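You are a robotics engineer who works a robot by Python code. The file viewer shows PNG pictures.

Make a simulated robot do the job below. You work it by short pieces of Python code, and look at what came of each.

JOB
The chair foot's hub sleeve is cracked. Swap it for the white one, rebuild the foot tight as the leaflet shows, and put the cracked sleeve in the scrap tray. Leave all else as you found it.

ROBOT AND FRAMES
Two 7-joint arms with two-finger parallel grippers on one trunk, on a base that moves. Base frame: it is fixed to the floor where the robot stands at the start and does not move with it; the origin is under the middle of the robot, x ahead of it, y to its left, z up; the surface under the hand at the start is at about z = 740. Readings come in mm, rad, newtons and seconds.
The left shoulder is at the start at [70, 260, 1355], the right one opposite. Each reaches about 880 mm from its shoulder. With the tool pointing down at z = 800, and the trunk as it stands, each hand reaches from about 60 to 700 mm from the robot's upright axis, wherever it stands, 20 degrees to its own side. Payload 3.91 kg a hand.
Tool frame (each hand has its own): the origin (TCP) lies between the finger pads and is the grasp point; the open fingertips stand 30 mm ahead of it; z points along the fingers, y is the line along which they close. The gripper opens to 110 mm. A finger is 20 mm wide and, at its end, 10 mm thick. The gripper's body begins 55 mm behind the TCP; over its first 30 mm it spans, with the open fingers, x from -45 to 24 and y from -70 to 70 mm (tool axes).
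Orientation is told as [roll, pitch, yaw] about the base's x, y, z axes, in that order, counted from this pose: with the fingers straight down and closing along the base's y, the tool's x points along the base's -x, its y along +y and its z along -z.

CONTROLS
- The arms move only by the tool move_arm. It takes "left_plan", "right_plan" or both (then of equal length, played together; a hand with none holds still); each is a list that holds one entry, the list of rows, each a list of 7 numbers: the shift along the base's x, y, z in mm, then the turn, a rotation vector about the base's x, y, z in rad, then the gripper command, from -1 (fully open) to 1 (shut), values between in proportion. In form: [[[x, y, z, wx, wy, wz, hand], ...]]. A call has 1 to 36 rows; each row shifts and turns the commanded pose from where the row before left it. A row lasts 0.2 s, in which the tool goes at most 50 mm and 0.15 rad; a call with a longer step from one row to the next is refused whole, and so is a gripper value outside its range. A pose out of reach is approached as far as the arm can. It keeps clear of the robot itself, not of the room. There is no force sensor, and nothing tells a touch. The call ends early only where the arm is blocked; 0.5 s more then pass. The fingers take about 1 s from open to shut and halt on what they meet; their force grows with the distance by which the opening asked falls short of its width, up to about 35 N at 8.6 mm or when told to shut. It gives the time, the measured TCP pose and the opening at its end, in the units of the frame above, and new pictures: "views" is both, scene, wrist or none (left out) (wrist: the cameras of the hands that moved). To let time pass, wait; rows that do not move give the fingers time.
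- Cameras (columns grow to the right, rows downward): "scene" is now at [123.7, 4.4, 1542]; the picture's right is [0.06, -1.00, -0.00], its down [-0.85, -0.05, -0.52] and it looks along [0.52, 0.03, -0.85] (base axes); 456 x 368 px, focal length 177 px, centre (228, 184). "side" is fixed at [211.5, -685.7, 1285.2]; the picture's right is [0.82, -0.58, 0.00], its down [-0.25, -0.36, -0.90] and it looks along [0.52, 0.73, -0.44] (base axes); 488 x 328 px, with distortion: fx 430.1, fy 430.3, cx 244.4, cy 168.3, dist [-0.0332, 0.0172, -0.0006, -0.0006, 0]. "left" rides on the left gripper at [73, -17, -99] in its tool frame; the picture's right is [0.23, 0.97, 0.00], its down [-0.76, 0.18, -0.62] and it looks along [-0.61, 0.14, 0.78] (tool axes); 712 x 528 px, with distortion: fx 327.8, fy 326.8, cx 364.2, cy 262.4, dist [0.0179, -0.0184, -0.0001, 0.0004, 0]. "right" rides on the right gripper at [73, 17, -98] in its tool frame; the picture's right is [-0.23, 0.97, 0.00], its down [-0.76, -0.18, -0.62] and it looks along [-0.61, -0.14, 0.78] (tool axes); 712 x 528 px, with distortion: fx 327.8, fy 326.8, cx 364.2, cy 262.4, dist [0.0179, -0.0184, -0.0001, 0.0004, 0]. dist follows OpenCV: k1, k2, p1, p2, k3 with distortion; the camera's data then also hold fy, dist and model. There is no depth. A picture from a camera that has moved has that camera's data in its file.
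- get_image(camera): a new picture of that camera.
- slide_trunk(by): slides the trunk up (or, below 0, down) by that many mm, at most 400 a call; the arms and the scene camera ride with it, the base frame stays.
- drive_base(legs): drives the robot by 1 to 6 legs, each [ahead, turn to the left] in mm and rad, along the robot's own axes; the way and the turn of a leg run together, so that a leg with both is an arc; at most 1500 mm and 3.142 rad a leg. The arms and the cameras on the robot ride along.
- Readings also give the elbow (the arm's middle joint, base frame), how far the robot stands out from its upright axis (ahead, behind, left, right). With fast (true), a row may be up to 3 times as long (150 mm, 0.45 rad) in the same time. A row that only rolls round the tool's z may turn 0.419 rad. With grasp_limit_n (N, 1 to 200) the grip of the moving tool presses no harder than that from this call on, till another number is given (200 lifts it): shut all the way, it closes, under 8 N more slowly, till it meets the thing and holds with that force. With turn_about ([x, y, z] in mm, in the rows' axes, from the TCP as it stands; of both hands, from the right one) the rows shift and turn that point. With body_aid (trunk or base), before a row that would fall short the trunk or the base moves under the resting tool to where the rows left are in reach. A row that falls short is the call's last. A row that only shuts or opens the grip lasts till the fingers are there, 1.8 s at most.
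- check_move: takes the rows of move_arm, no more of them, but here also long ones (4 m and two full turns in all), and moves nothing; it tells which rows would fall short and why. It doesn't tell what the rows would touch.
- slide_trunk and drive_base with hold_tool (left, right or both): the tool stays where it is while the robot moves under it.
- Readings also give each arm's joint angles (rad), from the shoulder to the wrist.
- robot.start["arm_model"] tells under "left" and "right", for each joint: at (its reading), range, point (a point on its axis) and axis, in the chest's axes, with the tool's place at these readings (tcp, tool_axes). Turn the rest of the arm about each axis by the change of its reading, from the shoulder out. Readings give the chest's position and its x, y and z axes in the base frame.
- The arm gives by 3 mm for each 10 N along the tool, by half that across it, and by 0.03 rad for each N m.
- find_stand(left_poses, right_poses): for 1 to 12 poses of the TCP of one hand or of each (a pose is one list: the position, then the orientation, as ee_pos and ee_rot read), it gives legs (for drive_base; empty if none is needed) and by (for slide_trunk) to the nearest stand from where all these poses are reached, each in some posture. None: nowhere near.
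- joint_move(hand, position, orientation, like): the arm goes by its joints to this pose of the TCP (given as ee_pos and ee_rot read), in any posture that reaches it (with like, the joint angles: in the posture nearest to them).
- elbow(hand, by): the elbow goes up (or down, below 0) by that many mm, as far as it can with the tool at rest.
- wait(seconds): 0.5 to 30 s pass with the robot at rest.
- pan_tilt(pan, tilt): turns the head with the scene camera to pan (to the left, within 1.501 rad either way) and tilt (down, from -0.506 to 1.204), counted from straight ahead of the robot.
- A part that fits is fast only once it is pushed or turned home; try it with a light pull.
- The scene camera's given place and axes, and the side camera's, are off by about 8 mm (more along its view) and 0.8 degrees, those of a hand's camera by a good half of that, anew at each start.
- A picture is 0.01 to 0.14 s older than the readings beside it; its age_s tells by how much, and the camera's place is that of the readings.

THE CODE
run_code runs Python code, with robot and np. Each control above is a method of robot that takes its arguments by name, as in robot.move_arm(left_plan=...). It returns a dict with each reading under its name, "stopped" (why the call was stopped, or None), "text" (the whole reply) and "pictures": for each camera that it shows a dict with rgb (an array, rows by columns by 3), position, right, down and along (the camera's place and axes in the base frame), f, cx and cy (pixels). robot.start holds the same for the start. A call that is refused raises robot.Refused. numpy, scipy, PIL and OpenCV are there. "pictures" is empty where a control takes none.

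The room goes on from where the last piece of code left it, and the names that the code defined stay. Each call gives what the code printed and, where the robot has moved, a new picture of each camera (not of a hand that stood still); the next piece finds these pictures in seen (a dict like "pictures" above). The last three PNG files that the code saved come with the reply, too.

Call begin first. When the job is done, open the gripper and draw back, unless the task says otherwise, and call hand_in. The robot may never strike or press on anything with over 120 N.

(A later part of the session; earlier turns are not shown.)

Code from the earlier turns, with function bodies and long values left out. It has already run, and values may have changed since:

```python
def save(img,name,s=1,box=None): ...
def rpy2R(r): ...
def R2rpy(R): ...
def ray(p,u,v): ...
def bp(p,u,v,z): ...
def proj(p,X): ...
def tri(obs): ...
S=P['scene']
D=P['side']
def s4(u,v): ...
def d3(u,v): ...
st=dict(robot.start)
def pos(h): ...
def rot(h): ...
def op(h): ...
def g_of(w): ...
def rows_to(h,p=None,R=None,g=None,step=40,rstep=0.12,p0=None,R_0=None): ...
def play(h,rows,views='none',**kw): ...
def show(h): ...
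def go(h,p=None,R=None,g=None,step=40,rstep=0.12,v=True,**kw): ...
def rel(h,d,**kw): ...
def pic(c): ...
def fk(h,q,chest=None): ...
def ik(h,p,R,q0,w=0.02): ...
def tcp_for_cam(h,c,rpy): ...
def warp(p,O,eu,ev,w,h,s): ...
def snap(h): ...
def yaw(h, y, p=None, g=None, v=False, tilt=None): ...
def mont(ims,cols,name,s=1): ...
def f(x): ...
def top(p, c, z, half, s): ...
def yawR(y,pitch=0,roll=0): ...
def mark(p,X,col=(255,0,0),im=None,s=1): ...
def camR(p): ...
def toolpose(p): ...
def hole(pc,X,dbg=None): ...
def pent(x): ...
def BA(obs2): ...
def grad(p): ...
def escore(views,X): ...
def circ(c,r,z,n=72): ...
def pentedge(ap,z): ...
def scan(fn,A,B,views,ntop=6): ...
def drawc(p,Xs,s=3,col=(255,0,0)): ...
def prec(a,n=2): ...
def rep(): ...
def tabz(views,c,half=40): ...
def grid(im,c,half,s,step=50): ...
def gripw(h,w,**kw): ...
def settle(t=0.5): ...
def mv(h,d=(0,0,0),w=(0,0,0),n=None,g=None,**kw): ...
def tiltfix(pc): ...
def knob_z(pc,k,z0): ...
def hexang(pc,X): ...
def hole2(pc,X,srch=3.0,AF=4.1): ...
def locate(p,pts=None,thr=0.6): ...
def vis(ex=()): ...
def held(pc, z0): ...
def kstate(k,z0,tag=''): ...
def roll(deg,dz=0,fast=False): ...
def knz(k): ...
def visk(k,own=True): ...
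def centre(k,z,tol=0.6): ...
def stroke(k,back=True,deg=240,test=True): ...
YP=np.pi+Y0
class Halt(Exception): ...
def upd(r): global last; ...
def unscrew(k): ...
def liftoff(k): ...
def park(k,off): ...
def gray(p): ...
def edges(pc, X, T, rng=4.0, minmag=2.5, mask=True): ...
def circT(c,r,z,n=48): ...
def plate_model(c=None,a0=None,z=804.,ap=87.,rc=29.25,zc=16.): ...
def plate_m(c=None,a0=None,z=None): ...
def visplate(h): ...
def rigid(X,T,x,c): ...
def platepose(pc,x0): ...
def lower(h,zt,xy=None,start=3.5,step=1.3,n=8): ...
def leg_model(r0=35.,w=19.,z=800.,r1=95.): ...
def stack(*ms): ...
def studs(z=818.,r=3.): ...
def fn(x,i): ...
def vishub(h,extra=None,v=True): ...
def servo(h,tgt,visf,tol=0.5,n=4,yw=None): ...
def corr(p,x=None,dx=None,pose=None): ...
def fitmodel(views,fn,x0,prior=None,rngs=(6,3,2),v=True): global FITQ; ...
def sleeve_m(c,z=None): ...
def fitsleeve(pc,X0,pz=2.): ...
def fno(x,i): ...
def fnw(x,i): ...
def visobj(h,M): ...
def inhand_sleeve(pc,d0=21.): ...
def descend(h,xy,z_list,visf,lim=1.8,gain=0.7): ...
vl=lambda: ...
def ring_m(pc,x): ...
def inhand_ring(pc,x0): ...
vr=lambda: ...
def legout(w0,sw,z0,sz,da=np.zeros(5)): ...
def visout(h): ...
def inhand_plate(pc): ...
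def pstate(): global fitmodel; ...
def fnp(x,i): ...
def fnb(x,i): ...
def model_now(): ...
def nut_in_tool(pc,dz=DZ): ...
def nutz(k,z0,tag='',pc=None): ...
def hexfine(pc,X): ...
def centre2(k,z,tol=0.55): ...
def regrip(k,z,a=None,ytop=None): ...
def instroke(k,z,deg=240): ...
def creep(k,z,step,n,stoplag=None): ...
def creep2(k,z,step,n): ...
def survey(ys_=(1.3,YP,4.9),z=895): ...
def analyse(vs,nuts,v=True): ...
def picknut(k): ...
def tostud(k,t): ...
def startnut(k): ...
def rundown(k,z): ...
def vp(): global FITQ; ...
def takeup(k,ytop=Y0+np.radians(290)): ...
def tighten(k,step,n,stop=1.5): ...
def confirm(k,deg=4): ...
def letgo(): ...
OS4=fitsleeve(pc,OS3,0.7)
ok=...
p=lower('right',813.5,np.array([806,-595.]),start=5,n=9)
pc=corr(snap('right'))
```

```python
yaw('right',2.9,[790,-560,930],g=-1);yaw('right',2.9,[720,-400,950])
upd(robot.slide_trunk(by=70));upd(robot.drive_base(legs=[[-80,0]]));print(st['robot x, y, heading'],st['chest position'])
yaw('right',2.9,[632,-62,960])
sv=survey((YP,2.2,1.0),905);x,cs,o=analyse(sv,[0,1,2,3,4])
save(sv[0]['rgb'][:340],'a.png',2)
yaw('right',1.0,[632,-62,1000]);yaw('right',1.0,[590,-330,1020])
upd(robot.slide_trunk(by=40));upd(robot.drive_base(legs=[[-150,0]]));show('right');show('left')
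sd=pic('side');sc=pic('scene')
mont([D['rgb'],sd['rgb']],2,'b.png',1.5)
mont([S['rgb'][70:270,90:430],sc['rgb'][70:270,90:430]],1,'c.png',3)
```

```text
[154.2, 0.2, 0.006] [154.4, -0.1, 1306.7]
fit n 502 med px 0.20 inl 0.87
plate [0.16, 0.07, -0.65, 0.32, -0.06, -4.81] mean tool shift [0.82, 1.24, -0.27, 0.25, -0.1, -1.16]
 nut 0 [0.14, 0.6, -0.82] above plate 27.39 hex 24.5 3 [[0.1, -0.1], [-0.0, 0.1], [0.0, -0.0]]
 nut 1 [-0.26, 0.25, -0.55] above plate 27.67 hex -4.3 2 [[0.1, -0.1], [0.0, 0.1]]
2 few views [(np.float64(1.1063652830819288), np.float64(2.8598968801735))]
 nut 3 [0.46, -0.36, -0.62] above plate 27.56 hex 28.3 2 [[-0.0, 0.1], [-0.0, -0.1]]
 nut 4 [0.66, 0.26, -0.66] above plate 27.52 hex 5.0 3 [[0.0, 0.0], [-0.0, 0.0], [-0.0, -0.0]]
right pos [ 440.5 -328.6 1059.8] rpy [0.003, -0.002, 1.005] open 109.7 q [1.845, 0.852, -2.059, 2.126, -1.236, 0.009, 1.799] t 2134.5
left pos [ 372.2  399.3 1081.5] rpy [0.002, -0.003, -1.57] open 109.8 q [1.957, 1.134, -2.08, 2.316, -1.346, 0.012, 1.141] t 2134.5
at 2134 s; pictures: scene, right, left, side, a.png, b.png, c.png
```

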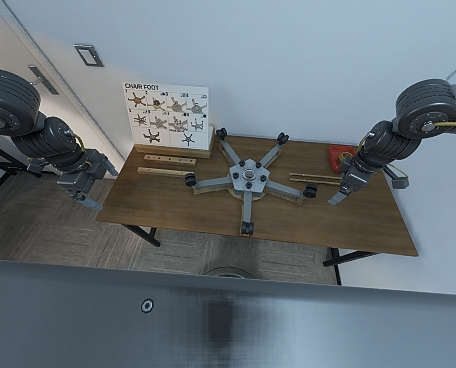

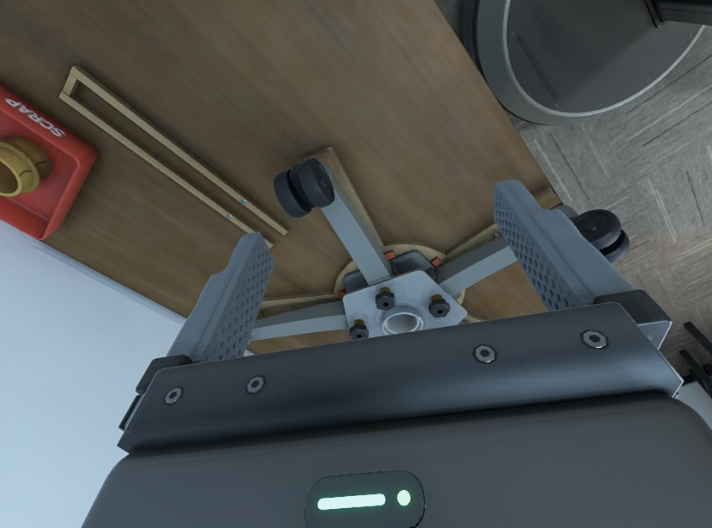

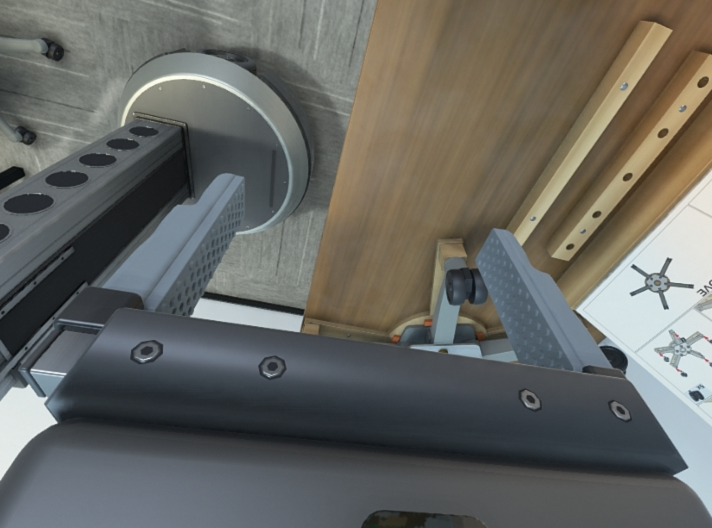

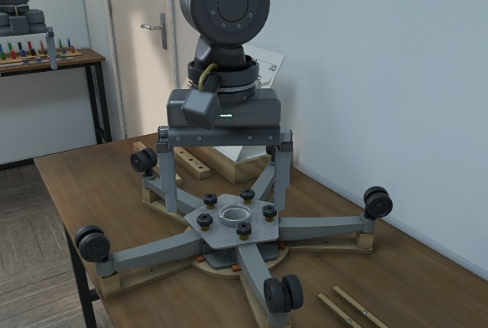

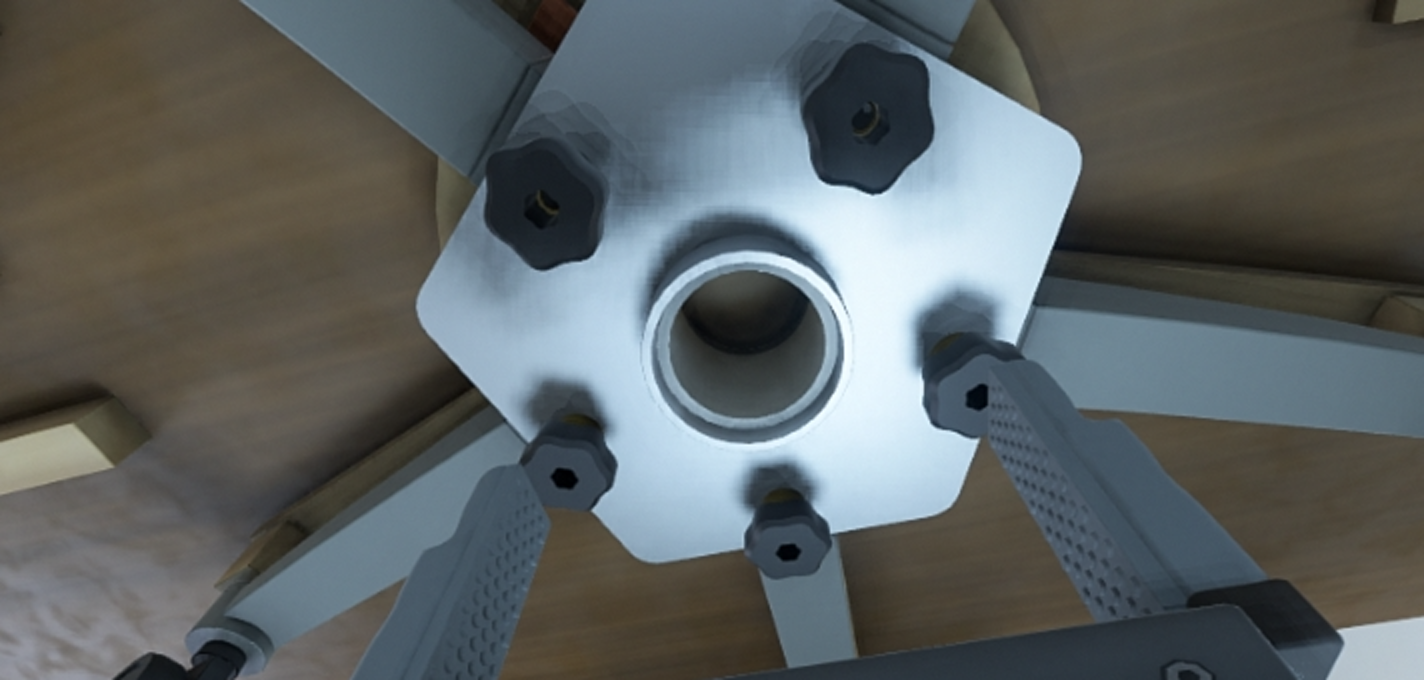

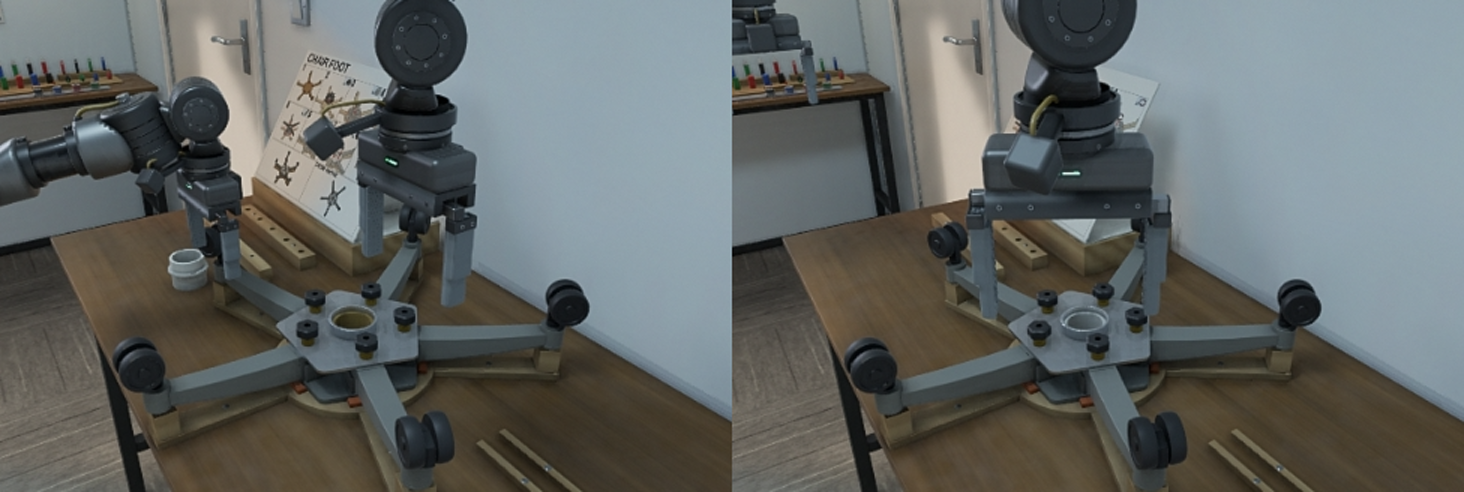

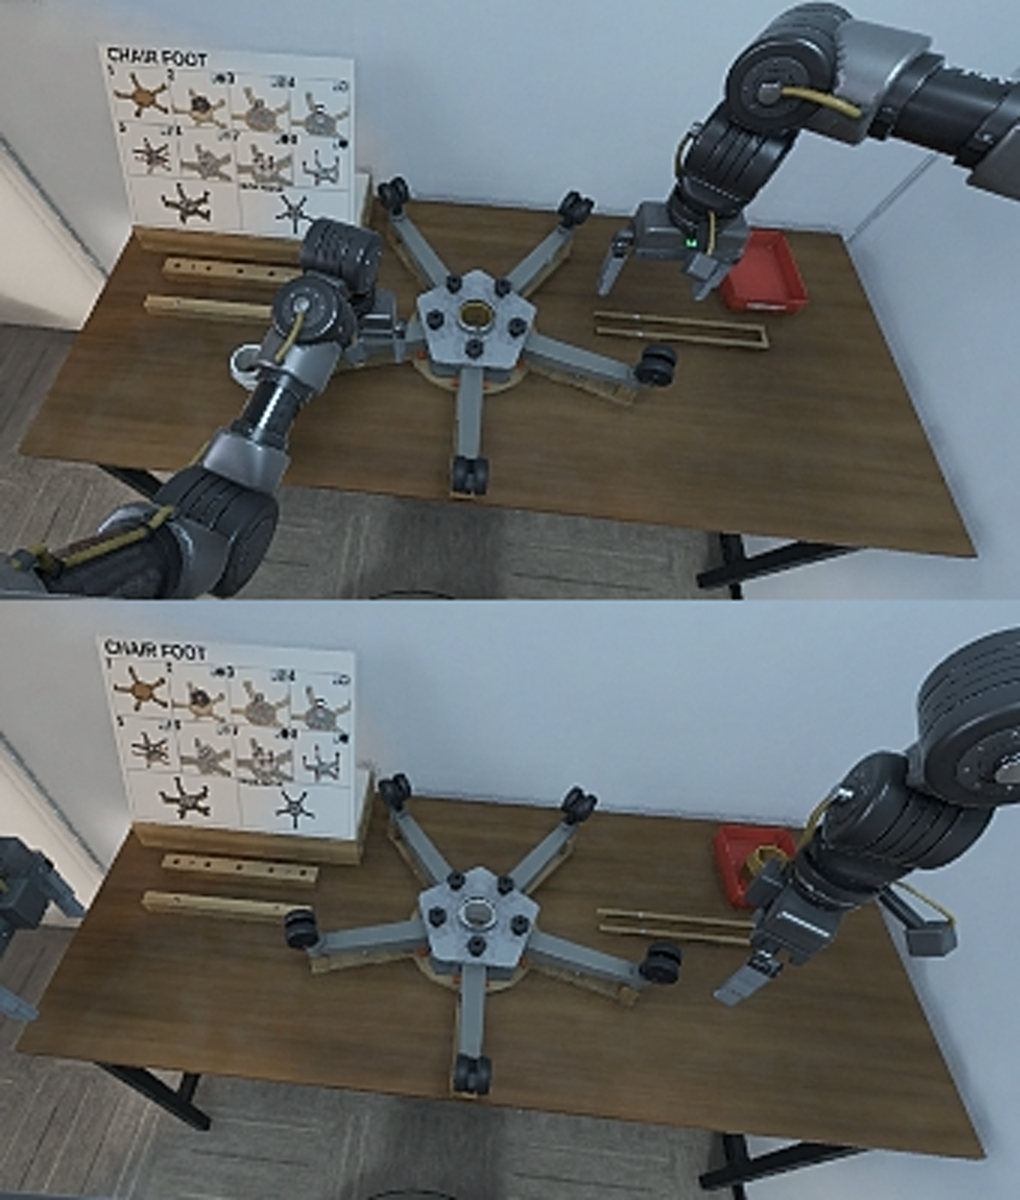

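Request:
hand_in()

```text
Handed in.
```

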